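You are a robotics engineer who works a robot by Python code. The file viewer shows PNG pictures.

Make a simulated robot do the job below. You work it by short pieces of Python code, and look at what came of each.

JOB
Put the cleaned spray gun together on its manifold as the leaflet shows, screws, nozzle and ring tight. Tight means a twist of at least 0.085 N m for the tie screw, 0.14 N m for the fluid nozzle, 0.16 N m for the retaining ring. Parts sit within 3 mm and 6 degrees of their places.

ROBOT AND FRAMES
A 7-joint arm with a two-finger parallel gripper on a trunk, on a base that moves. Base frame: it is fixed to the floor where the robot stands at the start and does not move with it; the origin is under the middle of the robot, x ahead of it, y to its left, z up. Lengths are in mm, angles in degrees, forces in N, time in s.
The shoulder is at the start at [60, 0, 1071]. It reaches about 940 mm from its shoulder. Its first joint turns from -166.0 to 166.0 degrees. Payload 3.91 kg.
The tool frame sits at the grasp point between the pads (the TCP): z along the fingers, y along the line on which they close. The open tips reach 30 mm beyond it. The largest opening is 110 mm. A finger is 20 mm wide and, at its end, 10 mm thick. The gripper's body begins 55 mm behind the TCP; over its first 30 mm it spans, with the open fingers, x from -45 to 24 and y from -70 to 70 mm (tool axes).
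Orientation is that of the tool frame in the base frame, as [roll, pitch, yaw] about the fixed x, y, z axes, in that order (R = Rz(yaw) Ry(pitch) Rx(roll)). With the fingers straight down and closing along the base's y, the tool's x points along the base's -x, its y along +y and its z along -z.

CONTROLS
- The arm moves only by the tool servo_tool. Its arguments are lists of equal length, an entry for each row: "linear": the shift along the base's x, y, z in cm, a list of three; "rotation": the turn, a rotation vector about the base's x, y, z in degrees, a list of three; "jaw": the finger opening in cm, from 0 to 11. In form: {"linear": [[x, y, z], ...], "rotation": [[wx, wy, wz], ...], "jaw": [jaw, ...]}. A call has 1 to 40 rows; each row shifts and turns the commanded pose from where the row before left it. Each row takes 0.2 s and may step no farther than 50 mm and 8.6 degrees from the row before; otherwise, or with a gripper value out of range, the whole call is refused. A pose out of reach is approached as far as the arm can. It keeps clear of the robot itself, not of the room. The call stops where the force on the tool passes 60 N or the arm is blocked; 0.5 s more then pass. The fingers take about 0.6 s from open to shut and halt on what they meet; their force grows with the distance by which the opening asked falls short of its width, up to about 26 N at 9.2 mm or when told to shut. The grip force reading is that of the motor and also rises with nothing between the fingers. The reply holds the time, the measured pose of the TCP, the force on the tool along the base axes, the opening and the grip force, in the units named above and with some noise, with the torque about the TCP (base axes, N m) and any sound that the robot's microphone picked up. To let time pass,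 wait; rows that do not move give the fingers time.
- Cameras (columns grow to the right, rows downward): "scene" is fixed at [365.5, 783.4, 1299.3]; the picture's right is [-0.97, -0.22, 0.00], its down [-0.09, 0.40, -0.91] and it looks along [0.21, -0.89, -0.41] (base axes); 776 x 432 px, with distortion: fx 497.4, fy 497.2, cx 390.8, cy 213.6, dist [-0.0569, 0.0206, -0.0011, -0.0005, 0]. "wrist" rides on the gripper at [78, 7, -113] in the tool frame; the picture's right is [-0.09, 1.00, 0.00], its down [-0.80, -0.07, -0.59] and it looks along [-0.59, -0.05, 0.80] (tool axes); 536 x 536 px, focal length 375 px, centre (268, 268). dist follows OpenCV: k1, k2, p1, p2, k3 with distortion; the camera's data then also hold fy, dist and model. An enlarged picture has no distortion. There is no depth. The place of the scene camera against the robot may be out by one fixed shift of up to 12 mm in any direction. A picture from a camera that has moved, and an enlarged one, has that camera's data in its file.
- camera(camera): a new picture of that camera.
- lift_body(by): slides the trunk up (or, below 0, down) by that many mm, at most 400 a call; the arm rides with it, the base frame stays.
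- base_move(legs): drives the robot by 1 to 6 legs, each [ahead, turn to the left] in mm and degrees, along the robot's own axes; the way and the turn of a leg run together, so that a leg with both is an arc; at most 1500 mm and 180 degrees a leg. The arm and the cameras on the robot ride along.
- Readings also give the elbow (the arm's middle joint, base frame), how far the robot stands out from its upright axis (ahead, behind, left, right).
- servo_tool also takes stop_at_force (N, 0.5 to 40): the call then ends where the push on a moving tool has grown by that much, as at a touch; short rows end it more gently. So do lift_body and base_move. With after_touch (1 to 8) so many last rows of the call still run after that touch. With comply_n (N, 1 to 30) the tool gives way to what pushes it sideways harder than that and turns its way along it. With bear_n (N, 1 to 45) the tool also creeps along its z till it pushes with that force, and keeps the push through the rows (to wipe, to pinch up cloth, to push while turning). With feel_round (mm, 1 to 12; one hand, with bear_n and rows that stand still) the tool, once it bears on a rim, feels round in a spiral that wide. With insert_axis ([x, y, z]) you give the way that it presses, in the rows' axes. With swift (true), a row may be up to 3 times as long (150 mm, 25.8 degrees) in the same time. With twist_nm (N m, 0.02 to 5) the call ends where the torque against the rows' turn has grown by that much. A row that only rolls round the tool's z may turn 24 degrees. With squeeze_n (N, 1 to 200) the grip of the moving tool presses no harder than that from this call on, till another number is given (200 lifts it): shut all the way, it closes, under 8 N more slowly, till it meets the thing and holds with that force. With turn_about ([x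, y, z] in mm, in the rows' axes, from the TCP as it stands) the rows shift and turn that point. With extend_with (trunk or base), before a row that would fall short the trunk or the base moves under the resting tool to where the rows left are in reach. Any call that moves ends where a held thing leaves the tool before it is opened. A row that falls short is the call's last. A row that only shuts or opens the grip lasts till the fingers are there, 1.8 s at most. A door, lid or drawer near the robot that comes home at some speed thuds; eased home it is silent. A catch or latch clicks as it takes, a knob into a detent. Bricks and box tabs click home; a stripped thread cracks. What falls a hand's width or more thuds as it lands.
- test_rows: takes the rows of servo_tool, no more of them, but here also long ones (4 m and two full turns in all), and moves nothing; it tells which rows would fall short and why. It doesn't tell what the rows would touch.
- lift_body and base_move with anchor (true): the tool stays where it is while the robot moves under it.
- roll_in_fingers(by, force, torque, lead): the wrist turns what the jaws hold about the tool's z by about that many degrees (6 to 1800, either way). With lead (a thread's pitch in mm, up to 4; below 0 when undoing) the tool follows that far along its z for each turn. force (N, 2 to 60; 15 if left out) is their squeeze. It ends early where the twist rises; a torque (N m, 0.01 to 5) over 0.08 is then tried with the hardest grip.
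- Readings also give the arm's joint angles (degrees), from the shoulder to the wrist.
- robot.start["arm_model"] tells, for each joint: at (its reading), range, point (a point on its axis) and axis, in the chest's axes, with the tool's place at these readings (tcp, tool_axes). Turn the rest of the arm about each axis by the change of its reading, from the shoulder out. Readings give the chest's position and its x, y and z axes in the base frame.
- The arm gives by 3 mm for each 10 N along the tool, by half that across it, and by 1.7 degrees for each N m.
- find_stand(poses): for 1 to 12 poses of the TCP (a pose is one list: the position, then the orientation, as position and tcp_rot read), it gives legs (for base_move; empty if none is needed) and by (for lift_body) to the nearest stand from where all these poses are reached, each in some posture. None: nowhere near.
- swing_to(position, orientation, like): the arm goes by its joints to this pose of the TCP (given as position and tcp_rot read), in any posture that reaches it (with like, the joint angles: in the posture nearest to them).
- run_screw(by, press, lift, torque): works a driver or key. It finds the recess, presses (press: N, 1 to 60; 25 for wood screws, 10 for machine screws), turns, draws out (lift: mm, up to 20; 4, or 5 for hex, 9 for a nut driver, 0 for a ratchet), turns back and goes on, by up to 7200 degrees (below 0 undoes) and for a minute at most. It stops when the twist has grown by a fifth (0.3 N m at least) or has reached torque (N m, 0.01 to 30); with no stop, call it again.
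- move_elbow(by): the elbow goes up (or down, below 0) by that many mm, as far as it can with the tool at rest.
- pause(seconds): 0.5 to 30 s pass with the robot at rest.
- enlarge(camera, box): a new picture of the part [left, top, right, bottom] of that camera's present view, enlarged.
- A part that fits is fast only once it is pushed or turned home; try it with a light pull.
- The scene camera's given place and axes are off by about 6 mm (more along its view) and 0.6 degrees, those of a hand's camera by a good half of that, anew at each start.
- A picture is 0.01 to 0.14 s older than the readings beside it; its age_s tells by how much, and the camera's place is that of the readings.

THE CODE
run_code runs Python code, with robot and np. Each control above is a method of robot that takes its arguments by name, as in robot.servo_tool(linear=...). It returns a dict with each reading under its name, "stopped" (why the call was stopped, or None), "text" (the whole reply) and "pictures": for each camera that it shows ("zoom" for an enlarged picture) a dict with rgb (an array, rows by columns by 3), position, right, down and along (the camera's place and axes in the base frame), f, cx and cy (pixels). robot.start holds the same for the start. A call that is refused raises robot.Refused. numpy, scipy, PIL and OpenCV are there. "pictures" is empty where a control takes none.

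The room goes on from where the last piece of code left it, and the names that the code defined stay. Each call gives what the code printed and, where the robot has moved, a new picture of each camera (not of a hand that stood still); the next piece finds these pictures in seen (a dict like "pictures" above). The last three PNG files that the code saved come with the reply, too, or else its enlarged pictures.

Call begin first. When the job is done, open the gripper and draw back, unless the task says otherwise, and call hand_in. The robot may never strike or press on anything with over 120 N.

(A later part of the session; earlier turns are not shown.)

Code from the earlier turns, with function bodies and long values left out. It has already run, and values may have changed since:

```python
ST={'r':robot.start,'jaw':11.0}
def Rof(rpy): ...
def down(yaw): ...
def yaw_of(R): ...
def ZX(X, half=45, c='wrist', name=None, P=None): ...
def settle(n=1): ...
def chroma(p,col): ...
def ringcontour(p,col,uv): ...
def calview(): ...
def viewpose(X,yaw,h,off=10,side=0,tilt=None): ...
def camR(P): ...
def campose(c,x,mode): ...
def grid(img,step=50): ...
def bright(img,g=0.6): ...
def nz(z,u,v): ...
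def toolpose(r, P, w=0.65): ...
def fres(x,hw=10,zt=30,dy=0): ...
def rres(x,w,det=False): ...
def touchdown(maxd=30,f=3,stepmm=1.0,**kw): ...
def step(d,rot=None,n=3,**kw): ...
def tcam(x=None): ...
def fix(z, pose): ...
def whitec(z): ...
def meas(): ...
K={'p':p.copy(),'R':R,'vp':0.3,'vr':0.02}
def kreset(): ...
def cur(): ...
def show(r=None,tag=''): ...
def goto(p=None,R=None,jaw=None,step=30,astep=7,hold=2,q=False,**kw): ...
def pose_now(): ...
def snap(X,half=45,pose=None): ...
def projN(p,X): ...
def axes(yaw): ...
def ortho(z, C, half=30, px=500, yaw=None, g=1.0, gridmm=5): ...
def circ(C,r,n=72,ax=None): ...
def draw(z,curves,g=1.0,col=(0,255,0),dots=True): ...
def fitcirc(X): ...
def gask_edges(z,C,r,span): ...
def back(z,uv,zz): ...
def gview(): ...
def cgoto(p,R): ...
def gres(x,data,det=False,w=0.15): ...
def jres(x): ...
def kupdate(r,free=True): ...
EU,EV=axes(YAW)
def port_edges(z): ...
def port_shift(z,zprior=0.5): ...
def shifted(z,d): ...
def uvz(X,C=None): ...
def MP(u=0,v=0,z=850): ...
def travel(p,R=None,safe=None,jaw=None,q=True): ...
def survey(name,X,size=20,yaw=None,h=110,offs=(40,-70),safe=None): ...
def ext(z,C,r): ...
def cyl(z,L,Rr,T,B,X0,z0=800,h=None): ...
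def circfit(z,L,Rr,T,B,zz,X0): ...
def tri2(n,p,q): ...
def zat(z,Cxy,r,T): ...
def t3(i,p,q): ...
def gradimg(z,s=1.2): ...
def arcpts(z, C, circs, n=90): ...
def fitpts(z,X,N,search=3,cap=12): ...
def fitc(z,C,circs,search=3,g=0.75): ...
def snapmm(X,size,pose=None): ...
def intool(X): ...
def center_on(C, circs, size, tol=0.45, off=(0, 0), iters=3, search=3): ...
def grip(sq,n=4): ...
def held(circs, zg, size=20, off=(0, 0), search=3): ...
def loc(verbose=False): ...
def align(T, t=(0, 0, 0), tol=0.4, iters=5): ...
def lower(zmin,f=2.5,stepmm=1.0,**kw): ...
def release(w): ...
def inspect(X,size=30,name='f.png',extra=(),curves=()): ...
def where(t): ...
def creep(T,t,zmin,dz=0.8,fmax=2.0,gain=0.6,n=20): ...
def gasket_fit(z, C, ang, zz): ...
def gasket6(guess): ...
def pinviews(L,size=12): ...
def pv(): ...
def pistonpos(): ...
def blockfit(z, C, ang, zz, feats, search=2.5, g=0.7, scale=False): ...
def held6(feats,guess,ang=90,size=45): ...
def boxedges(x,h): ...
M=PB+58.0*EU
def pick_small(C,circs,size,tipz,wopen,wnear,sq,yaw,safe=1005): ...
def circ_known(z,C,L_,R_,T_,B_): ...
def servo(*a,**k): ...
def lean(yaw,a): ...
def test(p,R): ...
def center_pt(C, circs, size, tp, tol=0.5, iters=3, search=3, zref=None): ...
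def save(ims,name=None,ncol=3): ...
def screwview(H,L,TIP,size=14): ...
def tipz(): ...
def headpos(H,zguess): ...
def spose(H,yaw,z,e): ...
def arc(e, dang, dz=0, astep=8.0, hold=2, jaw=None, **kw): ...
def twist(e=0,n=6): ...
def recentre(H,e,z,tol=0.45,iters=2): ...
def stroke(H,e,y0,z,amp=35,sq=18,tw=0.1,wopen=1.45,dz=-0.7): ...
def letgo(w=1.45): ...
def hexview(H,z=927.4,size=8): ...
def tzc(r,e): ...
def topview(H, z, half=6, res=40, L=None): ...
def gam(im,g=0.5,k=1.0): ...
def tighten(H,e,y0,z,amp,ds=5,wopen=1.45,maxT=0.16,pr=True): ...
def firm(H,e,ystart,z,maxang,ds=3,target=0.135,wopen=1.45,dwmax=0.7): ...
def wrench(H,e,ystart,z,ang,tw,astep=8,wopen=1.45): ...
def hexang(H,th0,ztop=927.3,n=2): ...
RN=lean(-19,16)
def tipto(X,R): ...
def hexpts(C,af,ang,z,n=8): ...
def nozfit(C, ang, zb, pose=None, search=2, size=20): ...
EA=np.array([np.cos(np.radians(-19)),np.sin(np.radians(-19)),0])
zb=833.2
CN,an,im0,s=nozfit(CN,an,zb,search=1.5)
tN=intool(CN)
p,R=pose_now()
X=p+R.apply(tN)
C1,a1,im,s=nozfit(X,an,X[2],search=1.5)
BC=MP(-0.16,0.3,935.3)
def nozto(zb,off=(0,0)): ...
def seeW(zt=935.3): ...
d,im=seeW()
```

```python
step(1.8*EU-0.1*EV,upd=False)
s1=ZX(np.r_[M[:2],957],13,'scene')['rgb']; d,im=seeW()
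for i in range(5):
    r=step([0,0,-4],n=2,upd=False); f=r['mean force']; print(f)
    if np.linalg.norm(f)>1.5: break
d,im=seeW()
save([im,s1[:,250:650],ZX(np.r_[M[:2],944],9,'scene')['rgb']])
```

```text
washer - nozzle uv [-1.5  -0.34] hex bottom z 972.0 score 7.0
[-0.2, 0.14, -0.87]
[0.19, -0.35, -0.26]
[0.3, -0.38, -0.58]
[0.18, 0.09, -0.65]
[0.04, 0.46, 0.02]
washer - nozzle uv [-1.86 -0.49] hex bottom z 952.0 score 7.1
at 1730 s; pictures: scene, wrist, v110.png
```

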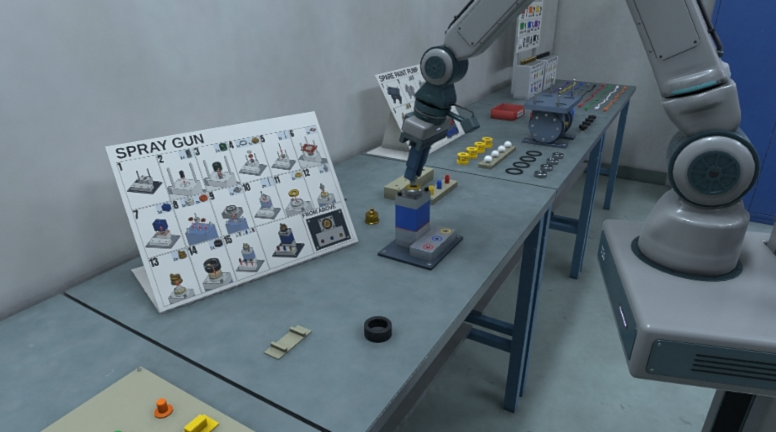

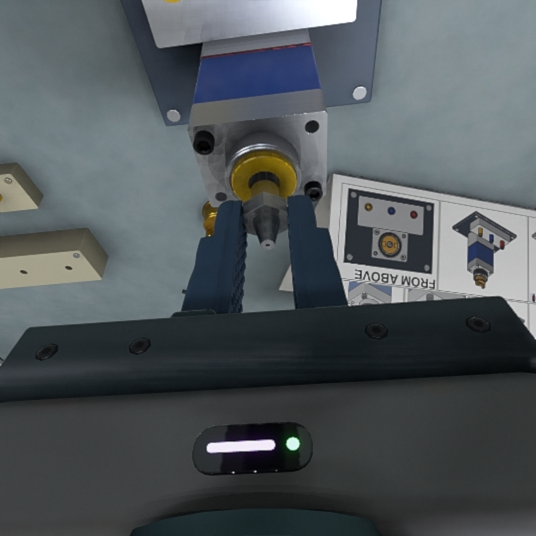

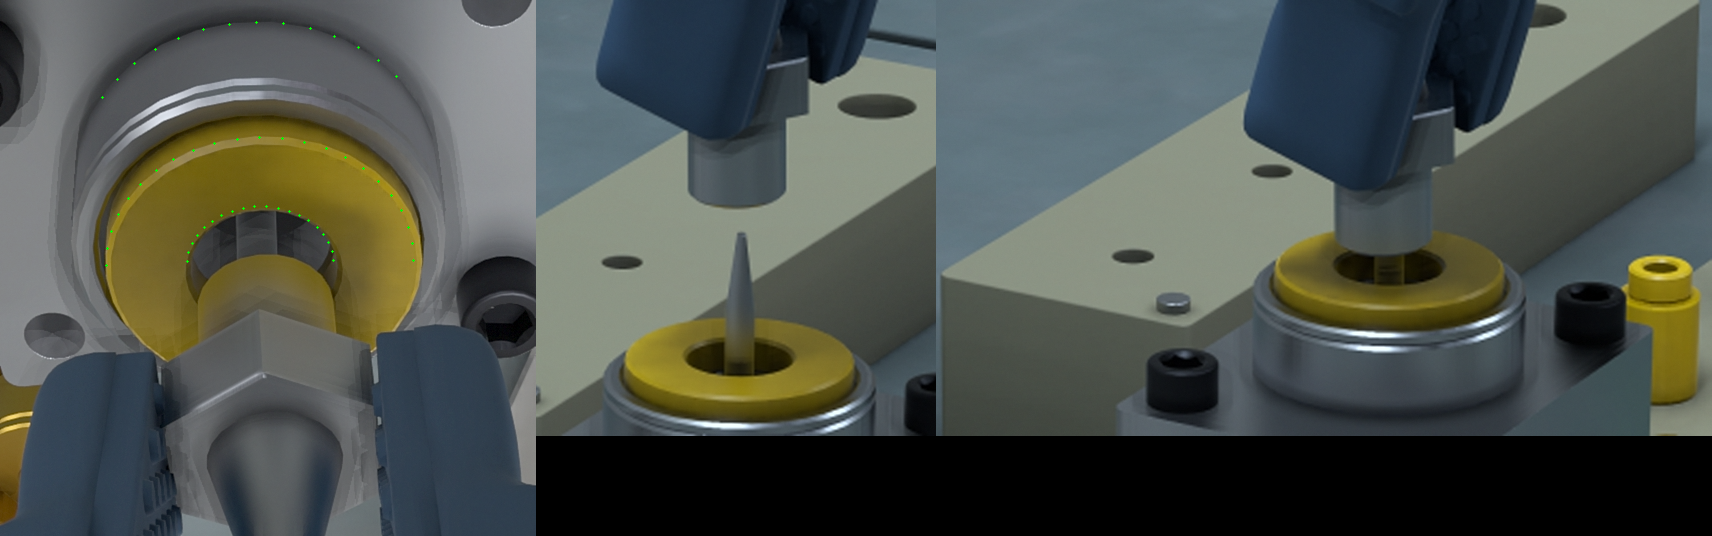

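```python
step(-0.6*EU-0.35*EV,upd=False); d,im=seeW()
for i in range(14):
    r=step([0,0,-1.2],n=3,upd=False); f=np.array(r['mean force']); p,R=pose_now(); print(round((p+R.apply(tN))[2],1),np.round([f@EU,f@EV,f[2]],1))
    if f[2]>1.8: break
    if np.hypot(f[0],f[1])>1.5: step(np.r_[f[:2],0]*0.15,upd=False)
d,im=seeW()
save([im,ZX(np.r_[M[:2],944],9,'scene')['rgb']])
```

```text
washer - nozzle uv [-1.91 -0.41] hex bottom z 952.0 score 6.7
950.8 [ 0.1  0.3 -0.5]
949.6 [ 0.3 -0.1 -0.2]
948.4 [ 0.5  0.  -0.2]
947.2 [-0.4 -0.1 -0.7]
946.0 [-0.3  0.3 -0.4]
944.8 [ 0.1  0.2 -0.3]
943.6 [-0.4  0.2 -0.5]
942.4 [-0.  -0.3 -0.5]
941.2 [-0.6 -1.6  0. ]
940.0 [-0.5 -1.3 -0.4]
938.8 [-0.2 -0.8 -0.3]
937.6 [-0.6 -0.6  4.6]
washer - nozzle uv [-1.63 -0.06] hex bottom z 937.6 score 6.5
at 1743 s; pictures: scene, wrist, v111.png
```

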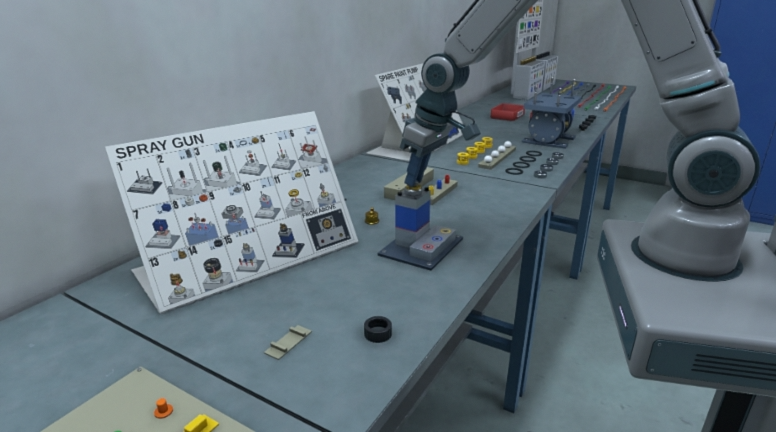

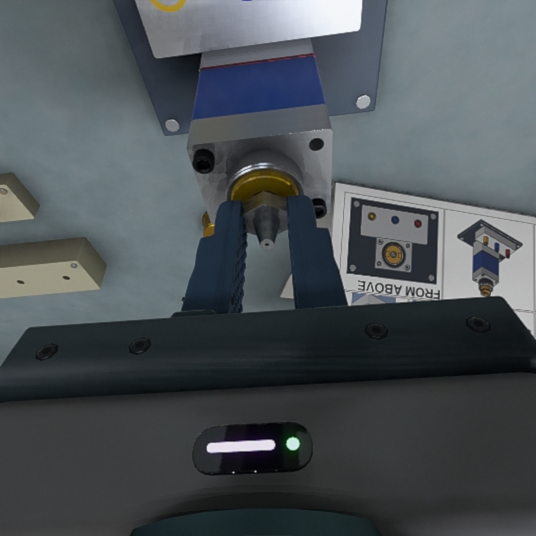

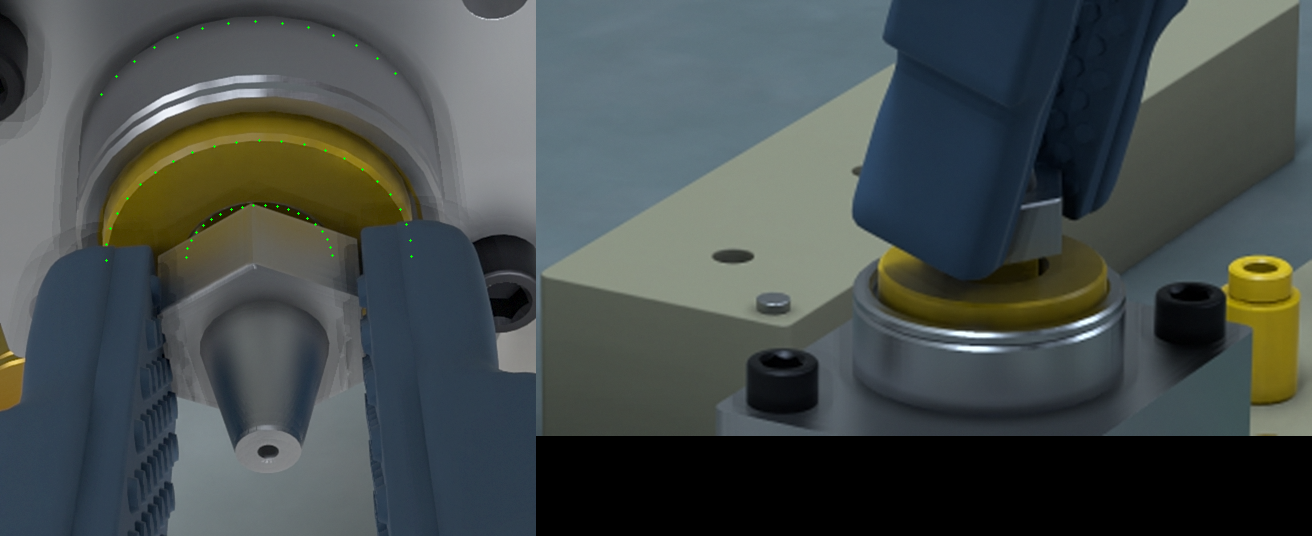

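```python
step([0,0,0.5],upd=False); release(2.8); print(ST['r']['mean force'])
goto(K['p']+[0,0,30],step=8,q=True)
goto([BC[0],BC[1],1005],down(-19),q=True); settle()
L=align(BC,(0,0,0),tol=0.6,iters=3)
L=loc()
for zb in (937.5,938.5,939.5):
    C1,a1,im,s=nozfit(BC,43,zb,pose=L,search=1.5); print(zb,uvz(C1,M),a1,s)
    if zb==938.5: im1=im
save([im1,ZX(np.r_[M[:2],944],9,'scene')['rgb']])
```

```text
[0.03, -0.12, 0.34]
  loc [ 0.4   0.3   0.4   1.42 -0.06] 3 0.031
  err uv [-0.28 -0.79] z 1005.5 yaw -1.95
  loc [ 0.19 -0.27  0.38  1.42 -0.05] 3 0.033
  err uv [0.03 0.61] z 1005.5 yaw -1.95
  loc [-0.15  0.19  0.22  1.42 -0.05] 3 0.03
  err uv [ 0.46 -0.35] z 1005.3 yaw -1.95
937.5 [  1.28  -0.01 937.5 ] 41.41751049801722 10.378947257995605
938.5 [  0.87   0.05 938.5 ] 41.3885381776133 12.084942817687988
939.5 [  0.44   0.1  939.5 ] 41.18622195527398 12.684430122375488
at 1750 s; pictures: scene, wrist, v112.png
```

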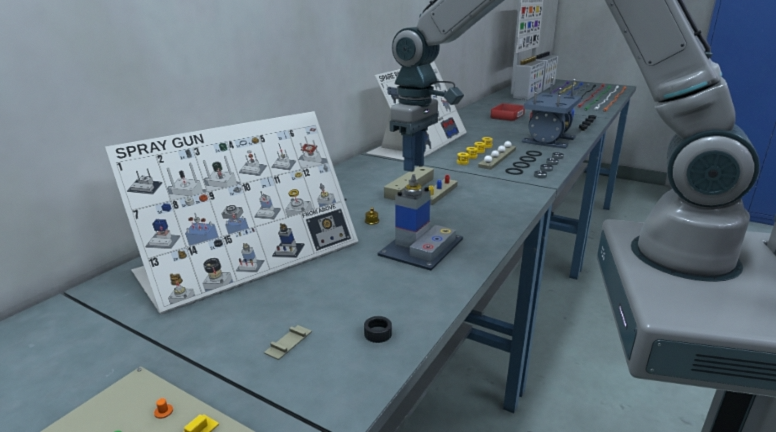

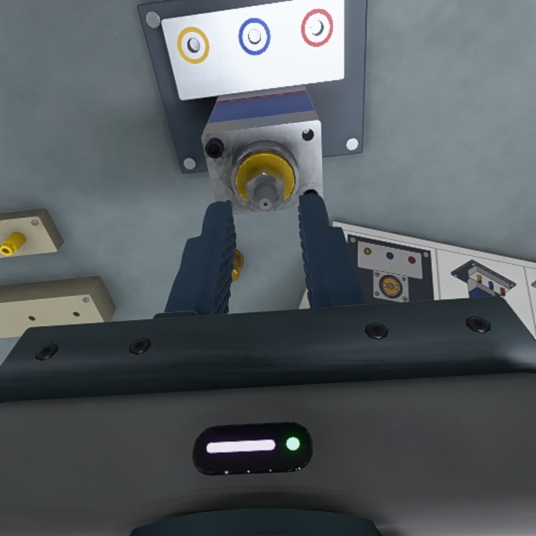

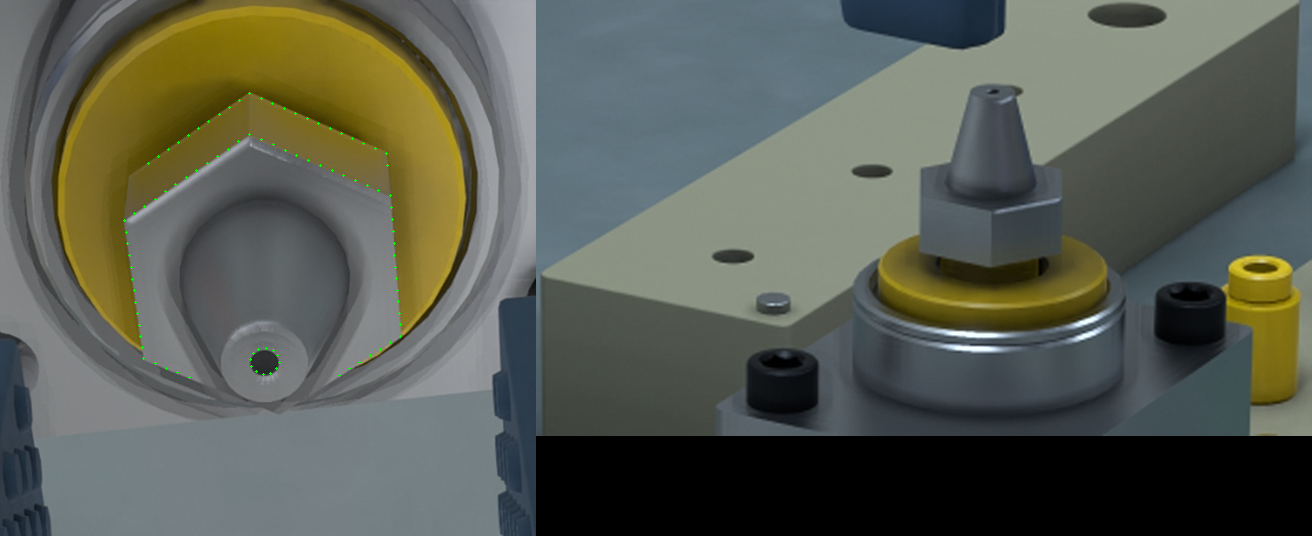

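```python
AX=MP(0.05,0.1,935)
def rstroke(y0,ang,z,dz,sq,tw,wopen,astep=8,H=None):
    H=AX if H is None else H
    arc(0,y0-yaw_of(K['R']),jaw=wopen,astep=20)
    d=recentre(H,0,z)
    servo([[0,0,0]]*3,jaw=0,squeeze_n=sq); w=ST['r']['width']; F0=ST['r']['force']
    ya=yaw_of(Rof(ST['r']['tcp_rot']))
    r=arc(0,-ang,dz,jaw=0,twist_nm=tw,astep=astep); yb=yaw_of(Rof(r['tcp_rot'])); st=r['stopped']
    tq,F=twist(0,4)
    print('stroke %.0f deg  Tz %.3f F'%(ya-yb,tq),np.round(F0,1),F.round(1),'w',w,ST['r']['width'],'d',None if d is None else d.round(1),'STOP '+st[:80] if st else '')
    return st,tq,yb
goto([K['p'][0],K['p'][1],969],step=6,q=True,stop_at_force=2); settle()
yN=41.3
for i in range(3):
    st,tq,yb=rstroke(yN,120,969,-0.8,15,0.1,2.8); letgo(2.8)
    if st: break
arc(0,-19-yaw_of(K['R']),jaw=2.8,astep=20)
L=loc()
for zb in (937,938,939,940):
    C1,a1,im,s=nozfit(AX,41,zb,pose=L,search=1.5); print(zb,uvz(C1,M),a1,s)
save([im,ZX(np.r_[M[:2],944],9,'scene')['rgb']])
```

```text
stroke 120 deg  Tz -0.003 F [ 0.5  0.1 -0.5] [ 0.2 -2.1  2.8] w 18.4 18.4 d [ 0.2 -0.3  0.3] 
stroke 120 deg  Tz 0.018 F [ 0.5 -0.1  0.9] [1.4 3.6 2.6] w 18.6 18.6 d [ 0.2  0.1 -0.1] 
stroke 120 deg  Tz -0.000 F [0.1 0.3 1.6] [1.3 3.4 2.2] w 18.3 18.3 d [0.1 0.1 0.5] 
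937 [  1.49  -0.07 937.  ] 40.646217120079314 9.538721084594727
938 [  0.98  -0.02 938.  ] 40.66373753178787 11.000361442565918
939 [  0.43   0.04 939.  ] 40.645528715433585 11.535944938659668
940 [ -0.09   0.09 940.  ] 40.66911198662004 10.509603500366211
at 1781 s; pictures: scene, wrist, v113.png
```

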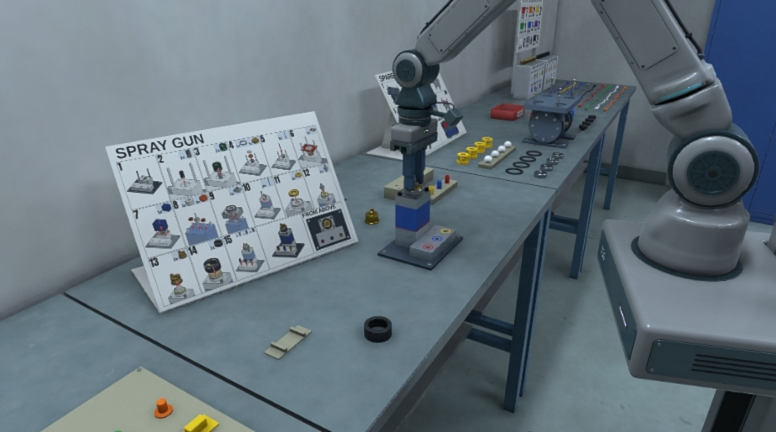

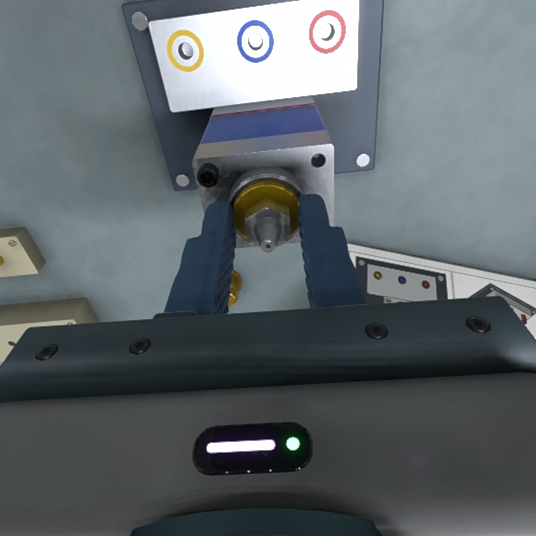

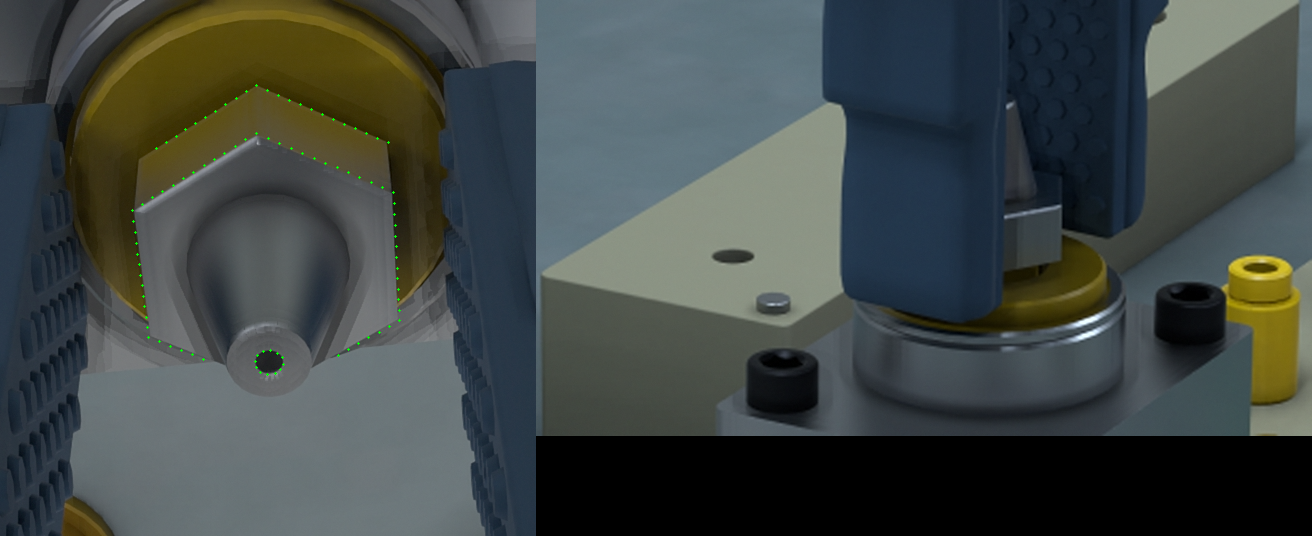

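```python
yN=40.7
for i in range(12):
    st,tq,yb=rstroke(yN,120,968.4,-0.4,15,0.09,2.8)
    if st or tq>0.06: 
        print('at yaw',yb,twist(0,12)); letgo(2.8); settle(); kreset(); break
    letgo(2.8)
arc(0,-19-yaw_of(K['R']),jaw=2.8,astep=20)
L=loc()
an=(yb+60)%60
for zb in (935,936,937):
    C1,a1,im,s=nozfit(AX,an,zb,pose=L,search=1.5); print(zb,uvz(C1,M),a1,s)
    if zb==936: im1=im
save([im1,ZX(np.r_[M[:2],944],9,'scene')['rgb']])
```

```text
stroke 120 deg  Tz -0.017 F [-0.4  0.   0.2] [0.4 0.1 0.2] w 18.4 18.4 d [ 0.5 -0.6 -0.4] 
stroke 120 deg  Tz -0.022 F [ 0.7 -0.3  0.3] [-0.3 -0.   0.1] w 18.7 18.7 d [ 0.2 -0.3 -0. ] 
stroke 120 deg  Tz -0.030 F [ 3.  -0.7  0.1] [ 0.9 -2.4 -0.1] w 18.5 18.5 d [-0.6 -0.4 -0.3] 
stroke 120 deg  Tz -0.028 F [-0.8 -0.3  0.3] [-0.7  0.3  0. ] w 18.2 18.2 d [-0.1  0.  -0.3] 
stroke 120 deg  Tz -0.033 F [ 0.2 -0.2  0.4] [-0.7 -1.1  0.5] w 18.7 18.7 d [-0.7  0.1 -0. ] 
stroke 120 deg  Tz -0.022 F [ 0.1 -0.4 -0.2] [-1.   0.5 -0.2] w 18.5 18.5 d [-0.1  0.  -0.5] 
stroke 120 deg  Tz 0.007 F [-0.2  0.7 -0.6] [ 0.  -2.4 -2.4] w 18.6 18.6 d [-0.4 -0.1 -0. ] 
stroke 120 deg  Tz -0.005 F [-0.3  0.4 -0.3] [-1.2  2.7  0.1] w 18.5 18.5 d [0.4 0.5 0.3] 
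   >> stopped in row 8: the torque grew by the amount asked; the commanded pose is now the measured one
stroke 56 deg  Tz -0.028 F [-0.8 -0.8 -0.1] [-0.2  0.1  0.4] w 18.7 18.7 d [0.3 0.3 0.2] STOP stopped in row 8: the torque grew by the amount asked; the commanded pose is now
at yaw -15.500000000000009 (np.float64(-0.01833333333333333), array([-0.3  ,  0.017,  0.292]))
935 [  0.71  -0.17 935.  ] 44.70998150832091 10.50768756866455
936 [  0.13  -0.1  936.  ] 44.89792752625527 11.010796546936035
937 [ -0.45  -0.02 937.  ] 44.78724899977904 10.639699935913086
at 1870 s; pictures: scene, wrist, v114.png
```

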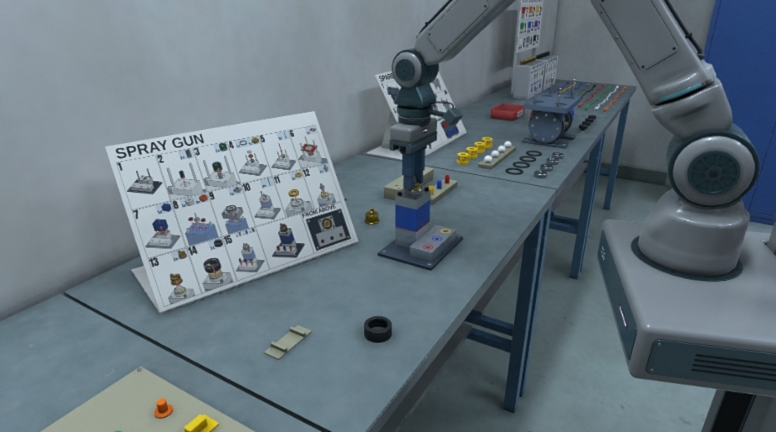

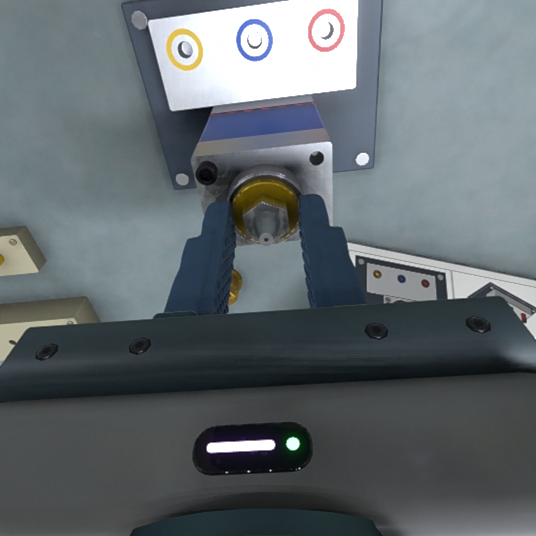

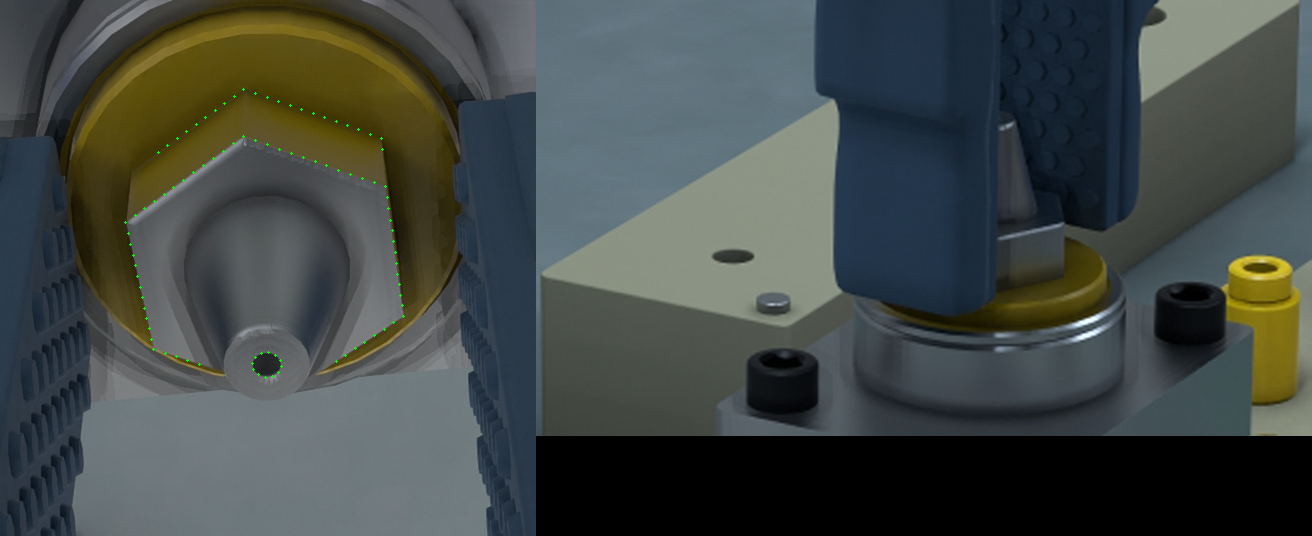

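```python
def torqueup(y0,z,target,wopen,maxang=60,ds=2,H=None,sq=200,dwmax=1.2,nr=3):
    H=AX if H is None else H
    arc(0,y0-yaw_of(K['R']),jaw=wopen,astep=20)
    d=recentre(H,0,z,iters=3)
    b,_=twist(0,12)
    servo([[0,0,0]]*4,jaw=0,squeeze_n=sq); w0=ST['r']['width']; print('base %.3f'%b,'w0',w0,ST['r']['force'])
    tt=[]
    for i in range(int(round(maxang/ds))):
        r=arc(0,-ds,0,hold=0,jaw=0); t=[r['ft_torque'][2]]+[servo([[0,0,0]],upd=False)['ft_torque'][2] for k in range(nr-1)]
        tt.append(np.mean(t)); print('  %.0f  T %.3f'%((i+1)*ds,tt[-1]),t,'w',ST['r']['width'],ST['r']['force'])
        if len(tt)>=2 and (np.mean(tt[-2:])>target or tt[-1]>target+0.04): print('target'); break
        if ST['r']['width']>w0+dwmax: print('slipping'); break
    rest=[servo([[0,0,0]],upd=False)['ft_torque'][2] for i in range(12)]; print(' rest',np.round(rest,3),np.mean(rest).round(3))
    letgo(wopen); return tt
a0=44.8
tt=torqueup(a0-60,968.0,0.21,2.8,maxang=40)
arc(0,-19-yaw_of(K['R']),jaw=2.8,astep=20)
L=loc()
best=max((nozfit(AX,a,936,pose=L,search=1) for a in (a0-5,a0-14,a0-23,a0-32)),key=lambda t:t[3]); print(best[1],best[3])
save([best[2],ZX(np.r_[M[:2],944],9,'scene')['rgb']])
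```

```text
base -0.005 w0 18.3 [0.0, 0.0, 0.8]
  2  T 0.057 [0.05, 0.11, 0.01] w 18.3 [1.1, 0.1, 0.3]
  4  T 0.060 [0.06, 0.06, 0.06] w 18.3 [-0.1, -0.4, 0.6]
  6  T 0.077 [0.12, 0.07, 0.04] w 18.3 [-0.2, -2.1, 0.1]
  8  T 0.097 [0.13, 0.1, 0.06] w 18.3 [0.1, -1.6, 0.8]
  10  T 0.073 [0.12, 0.06, 0.04] w 18.3 [0.5, -2.7, 0.5]
  12  T 0.083 [0.11, 0.08, 0.06] w 18.3 [-0.5, -1.2, 0.8]
  14  T 0.080 [0.11, 0.08, 0.05] w 18.3 [1.4, -3.0, 0.0]
  16  T 0.090 [0.12, 0.06, 0.09] w 18.3 [-0.8, -1.2, 0.2]
  18  T 0.080 [0.13, 0.07, 0.04] w 18.3 [0.6, -2.3, -0.2]
  20  T 0.090 [0.1, 0.1, 0.07] w 18.3 [0.1, -2.8, -0.3]
  22  T 0.107 [0.14, 0.1, 0.08] w 18.3 [-0.1, -2.7, 0.7]
  24  T 0.113 [0.18, 0.09, 0.07] w 18.3 [0.3, -3.7, 0.2]
  26  T 0.113 [0.14, 0.1, 0.1] w 18.3 [0.4, -3.4, 0.1]
  28  T 0.087 [0.16, 0.06, 0.04] w 18.3 [-0.1, -3.1, 0.6]
  30  T 0.110 [0.15, 0.1, 0.08] w 18.3 [0.3, -1.8, -0.6]
  32  T 0.117 [0.16, 0.11, 0.08] w 18.3 [1.4, -2.8, 0.4]
  34  T 0.127 [0.2, 0.1, 0.08] w 18.1 [-0.3, -3.2, 1.5]
  36  T 0.123 [0.18, 0.09, 0.1] w 18.4 [-0.6, -3.5, 1.1]
  38  T 0.137 [0.2, 0.11, 0.1] w 18.4 [0.7, -3.5, 0.3]
  40  T 0.143 [0.2, 0.09, 0.14] w 18.4 [0.6, -2.2, -0.1]
 rest [0.07 0.04 0.06 0.04 0.06 0.11 0.06 0.02 0.08 0.06 0.03 0.05] 0.057
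5.4639240495637225 11.660831451416016
at 1903 s; pictures: scene, wrist, v115.png
```

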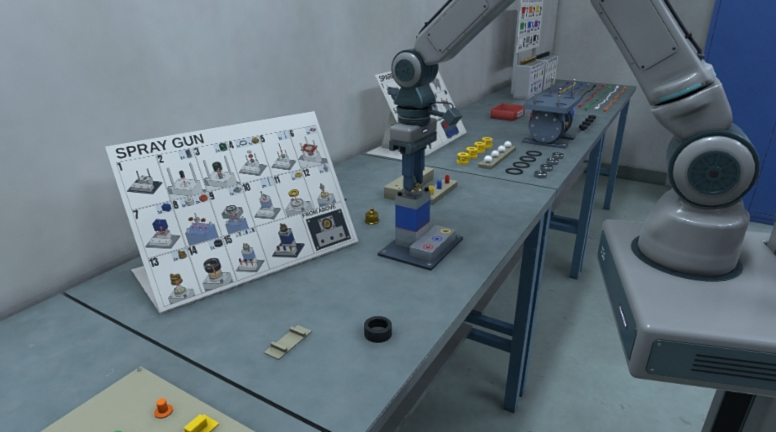

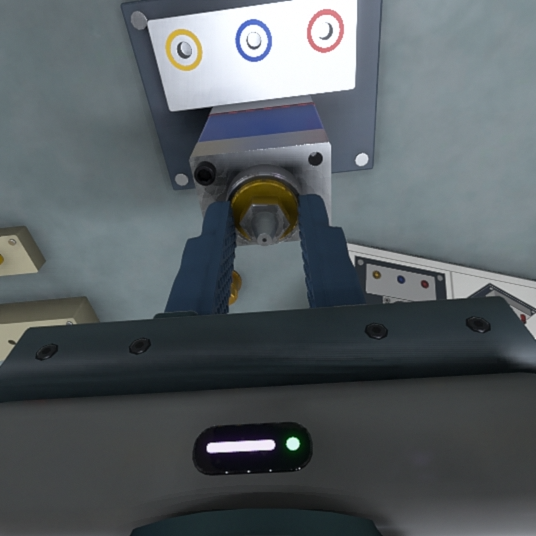

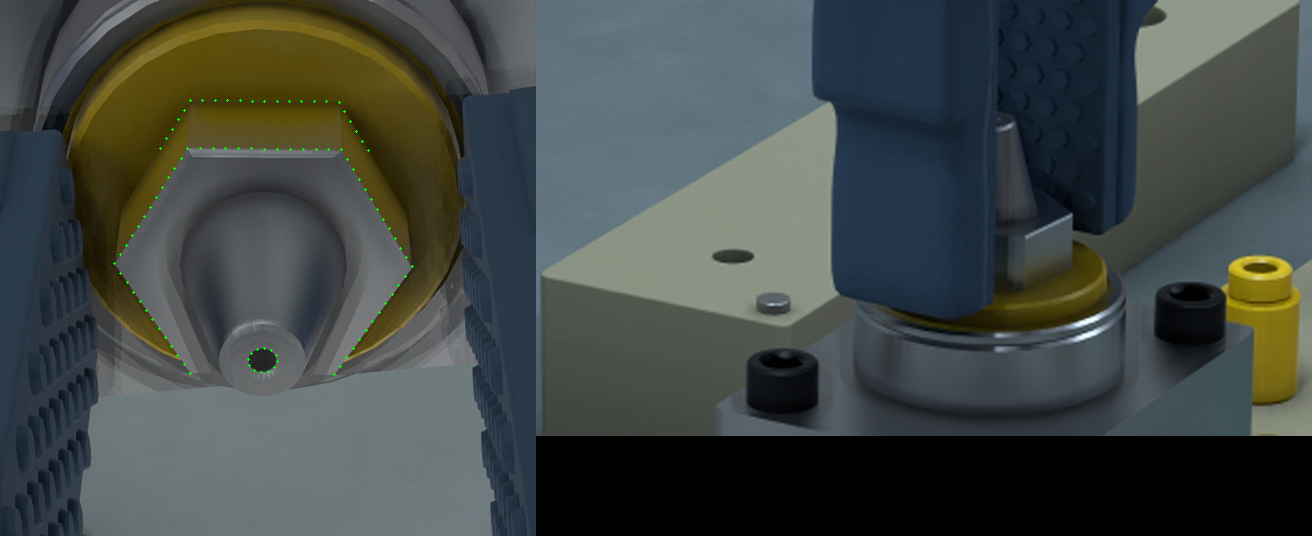

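```python
a0=best[1]
arc(0,a0-yaw_of(K['R']),jaw=2.8,astep=20); print(recentre(AX,0,968.0,iters=3))
servo([[0,0,0]]*4,jaw=0,squeeze_n=200); w0=ST['r']['width']; ya=yaw_of(Rof(ST['r']['tcp_rot']))
r=arc(0,-24,0,astep=3,hold=0,jaw=0,twist_nm=0.21); yb=yaw_of(Rof(r['tcp_rot'])); print(w0,r['width'],ya-yb,r['stopped'],r['ft_torque'],r['force'])
letgo(2.8); settle(); kreset()
arc(0,-19-yaw_of(K['R']),jaw=2.8,astep=20)
L=loc()
best=max((nozfit(AX,a,936,pose=L,search=1) for a in (a0-3,a0-12,a0-21)),key=lambda t:t[3]); print(best[1],best[3])
goto([K['p'][0],K['p'][1],1015],step=12,q=True)
save([best[2],ZX(np.r_[M[:2],944],9,'scene')['rgb']])
```

```text
[-0.007  0.319  0.425]
   >> stopped in row 3: the torque grew by the amount asked; the commanded pose is now the measured one
18.0 18.0 5.6999999999999895 stopped in row 3: the torque grew by the amount asked; the commanded pose is now the measured one [0.0, -0.01, -0.13] [-0.7, -0.3, 0.1]
0.1681175282883545 11.531865119934082
at 1909 s; pictures: scene, wrist, v116.png
```

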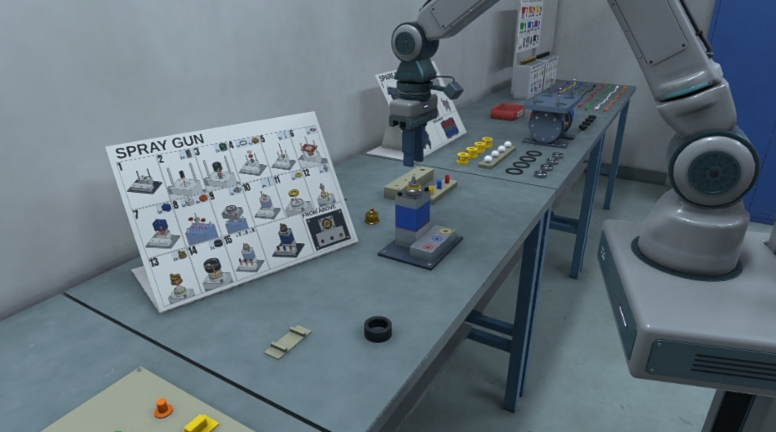

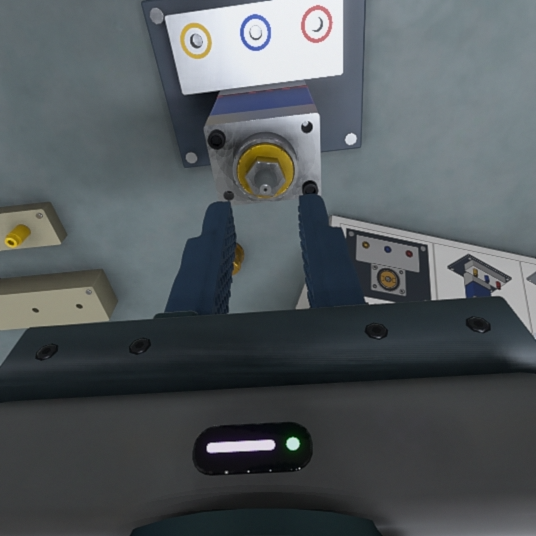

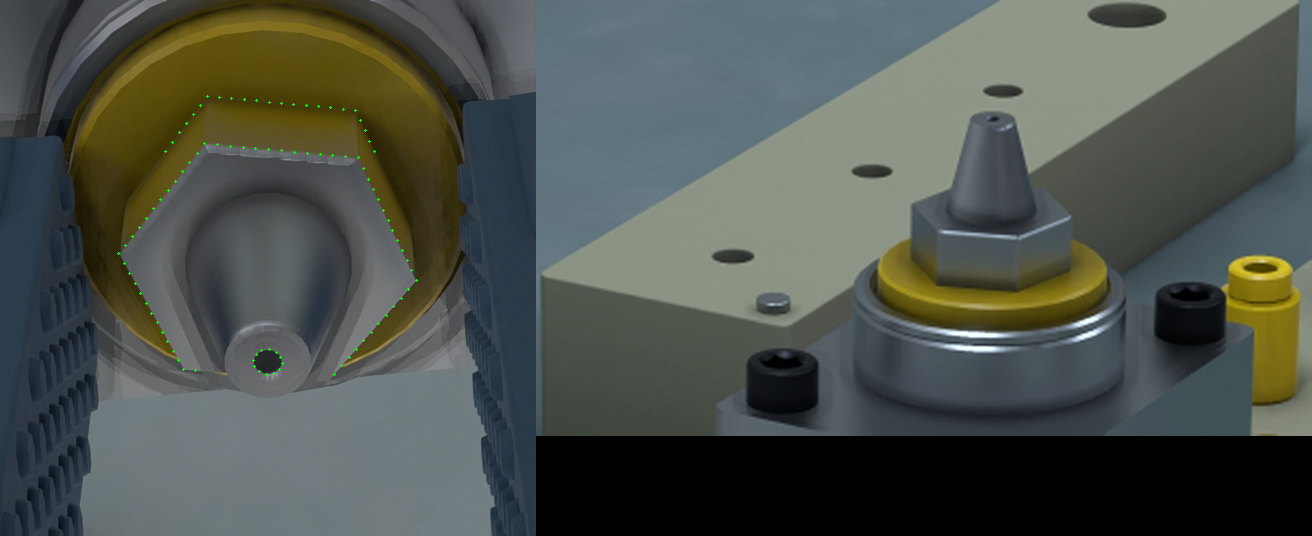

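```python
CC=np.array([660.3,-244.8,820.]); YC=53
travel([CC[0]-15,CC[1]-20,1015],down(YC),safe=1015,jaw=5.0)
goto([CC[0],CC[1],885],q=True,stop_at_force=4); settle(); show()
z=snapmm(np.r_[CC[:2],815],28); ZC=z
save([grid(draw(z,[circ(np.r_[CC[:2],801],18.2),circ(np.r_[CC[:2],820],15.2)],0.7)),ZX(np.r_[CC[:2],820],11,'scene')['rgb']])
```

```text
t 1917.8 p [660.4, -244.8, 885.4] K [ 660.  -244.6  885. ] yaw 53.1 tilt(-0.3,-0.1) F [0.29, -0.26, 0.24] T [-0.01, -0.02, -0.01] w 50.1 g 0.0
at 1918 s; pictures: scene, wrist, v117.png
```

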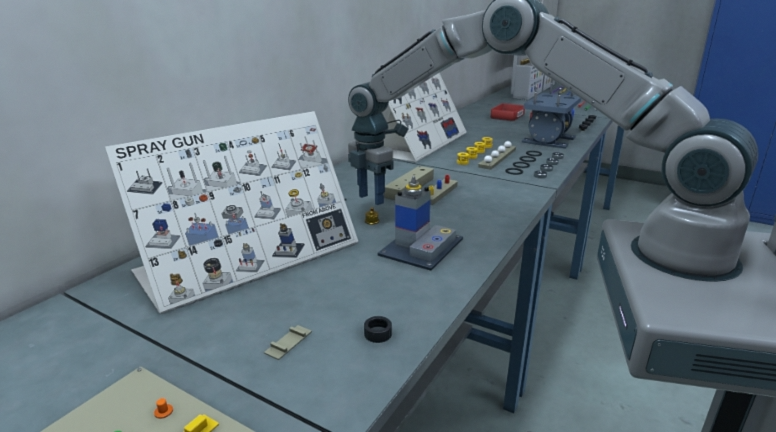

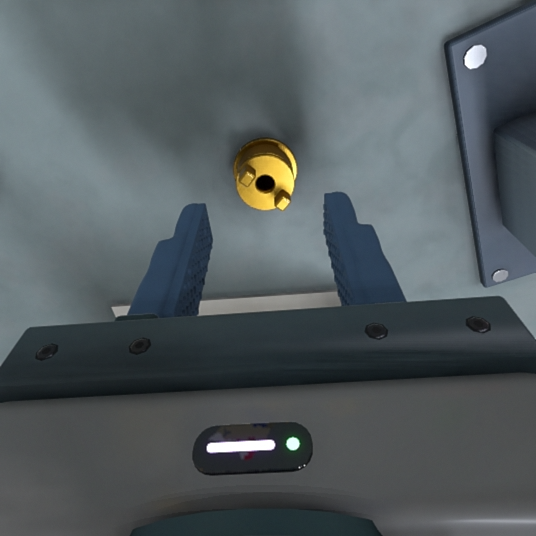

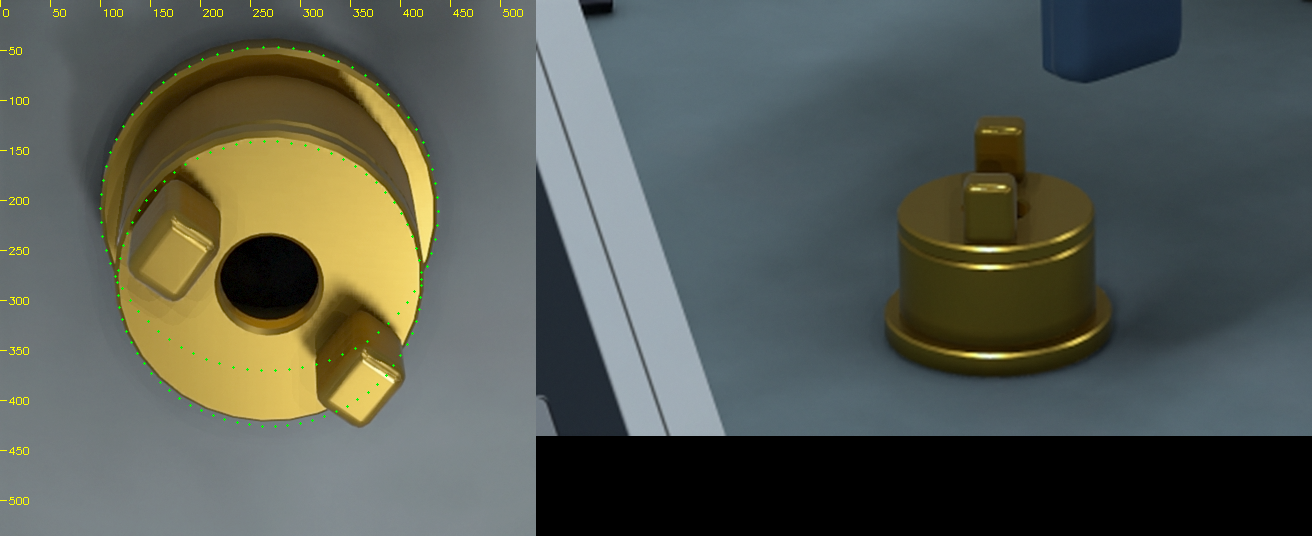

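```python
hp=back(ZC,[[171,261],[360,388]],829); print(hp,hp.mean(0),np.degrees(np.arctan2(*(hp[1]-hp[0])[1::-1])))
cC=[(15.0,819.2,'far2'),(5.2,819.3,'all'),(18.1,800.4,'near2')]
goto([CC[0],CC[1],850],step=8,q=True,stop_at_force=3); settle()
CC,im=center_on(CC,cC,28,tol=0.8,iters=2)
lower(827,2,0.8); K['p'][2]=830.0
step([0,0,6.5],upd=False)
CC,im=center_on(CC,cC,28,tol=0.6,iters=3,search=2)
servo([[0,0,0]]*3,jaw=3.5)
grip(15); zgC=K['p'][2]
goto([K['p'][0],K['p'][1],zgC+40],step=10,q=True); settle()
tC,im2=held(cC,zgC,28,search=2)
save([im,grid(im2),ZX(K['p']-[0,0,26],11,'scene')['rgb']])
```

```text
[[ 662.584 -256.144  829.   ]
 [ 657.92  -234.138  829.   ]] [ 660.252 -245.141  829.   ] 101.96521712993669
  seen [ 660.79 -244.54] err [0.44 0.78] score 9.7
lower TOUCH t 1926.8 p [661.0, -246.6, 831.6] K [ 660.3 -245.3  830.8] yaw 53.1 tilt(-0.3,-0.1) F [-0.32, 0.76, 0.52] T [-0.02, 0.02, 0.03] w 50.1 g 0.1 
  seen [ 661.56 -243.99] err [1.21 1.33] score 9.1
  seen [ 660.61 -244.45] err [-0.95 -0.46] score 9.0
  seen [ 660.56 -244.5 ] err [-0.05 -0.05] score 9.1
grip t 1933.0 p [660.6, -245.6, 836.5] K [ 660.6 -244.4  836.5] yaw 53.0 tilt(-0.2,0.1) F [0.4, -0.17, 0.31] T [0.03, 0.02, -0.02] w 30.2 g 12.8 
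held at [-0.08 -0.23 17.3 ] score 8.7
at 1935 s; pictures: scene, wrist, v118.png
```

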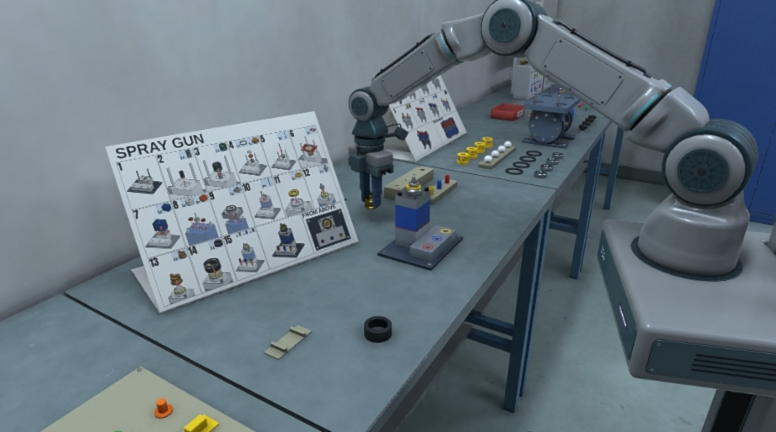

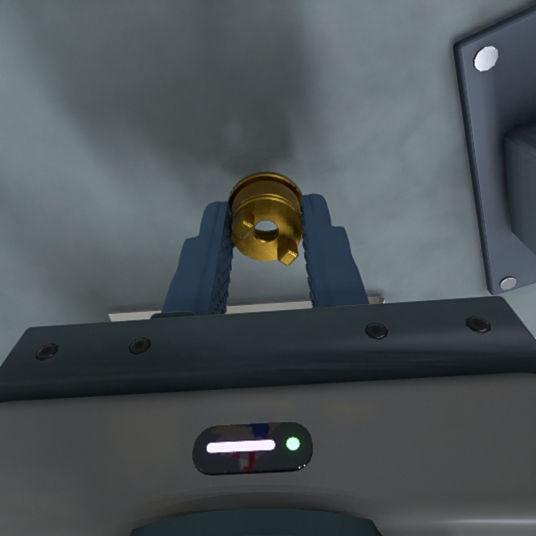

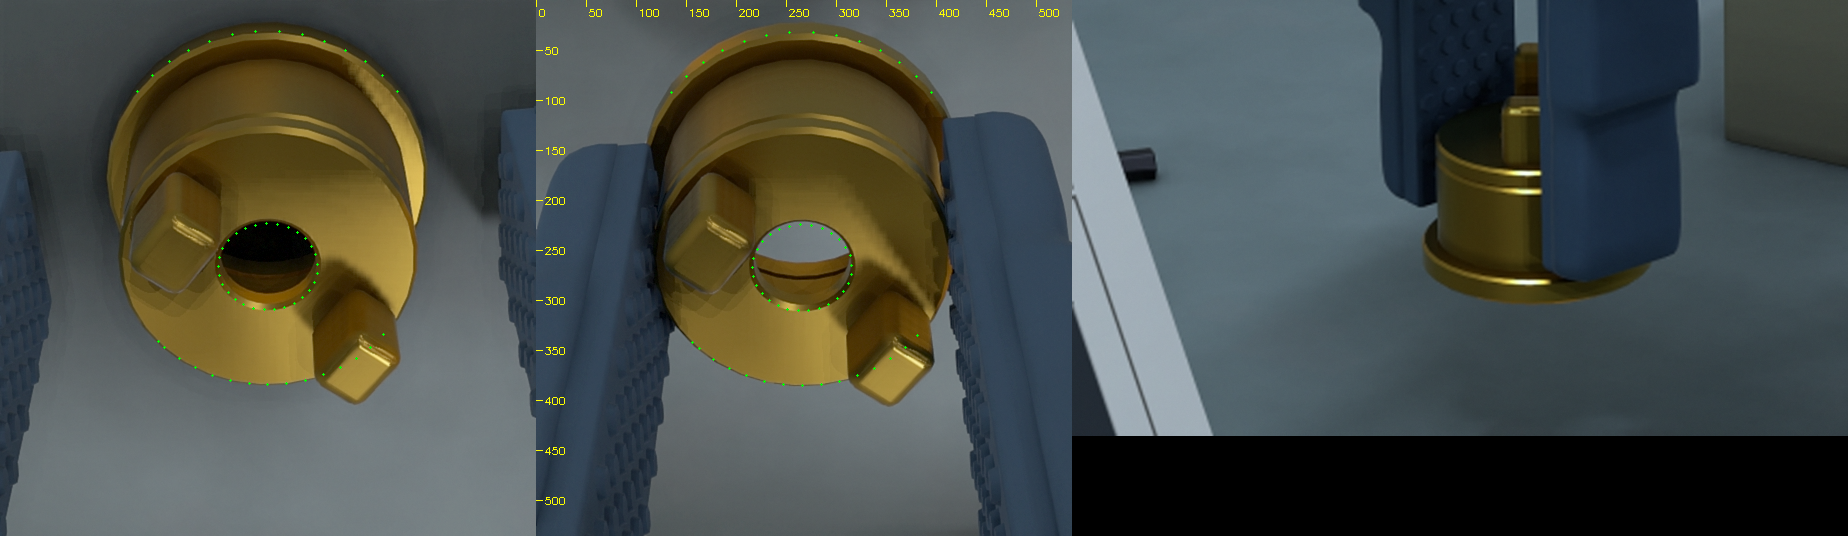

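```python
YP=72.85-48.96
goto([K['p'][0]-10,K['p'][1]-12,1020],q=True)
goto([AX[0],AX[1],1020],down(YP),q=True); settle()
align(AX,tC,tol=0.6,iters=3)
goto([K['p'][0],K['p'][1],997],step=6,q=True,stop_at_force=2); settle()
L=align(AX,tC,tol=0.5,iters=3)
z=snapmm(np.r_[M[:2],960],36,L)
fa=robot.enlarge(camera='scene',box=[290,203,370,253])['pictures']['zoom']['rgb']
save([z['rgb'],ZX(np.r_[M[:2],953],13,'scene')['rgb'][:,200:700],fa])
```

```text
loc [ 0.95 -1.49 -0.38  1.41  0.09] 3 0.03
  err uv [-1.92  2.05] z 1020.1 yaw 41.09
  loc [ 0.69 -0.95 -0.26  1.41  0.13] 3 0.033
  err uv [ 0.4  -0.44] z 1020.3 yaw 41.12
  loc [ 0.88 -0.07 -0.58  1.41  0.1 ] 3 0.033
  err uv [ 0.47 -1.33] z 996.3 yaw 41.11
  loc [ 1.16  0.33 -0.94  1.42  0.1 ] 3 0.029
  err uv [-0.15 -0.46] z 995.9 yaw 41.11
at 1943 s; pictures: scene, wrist, v119.png
```

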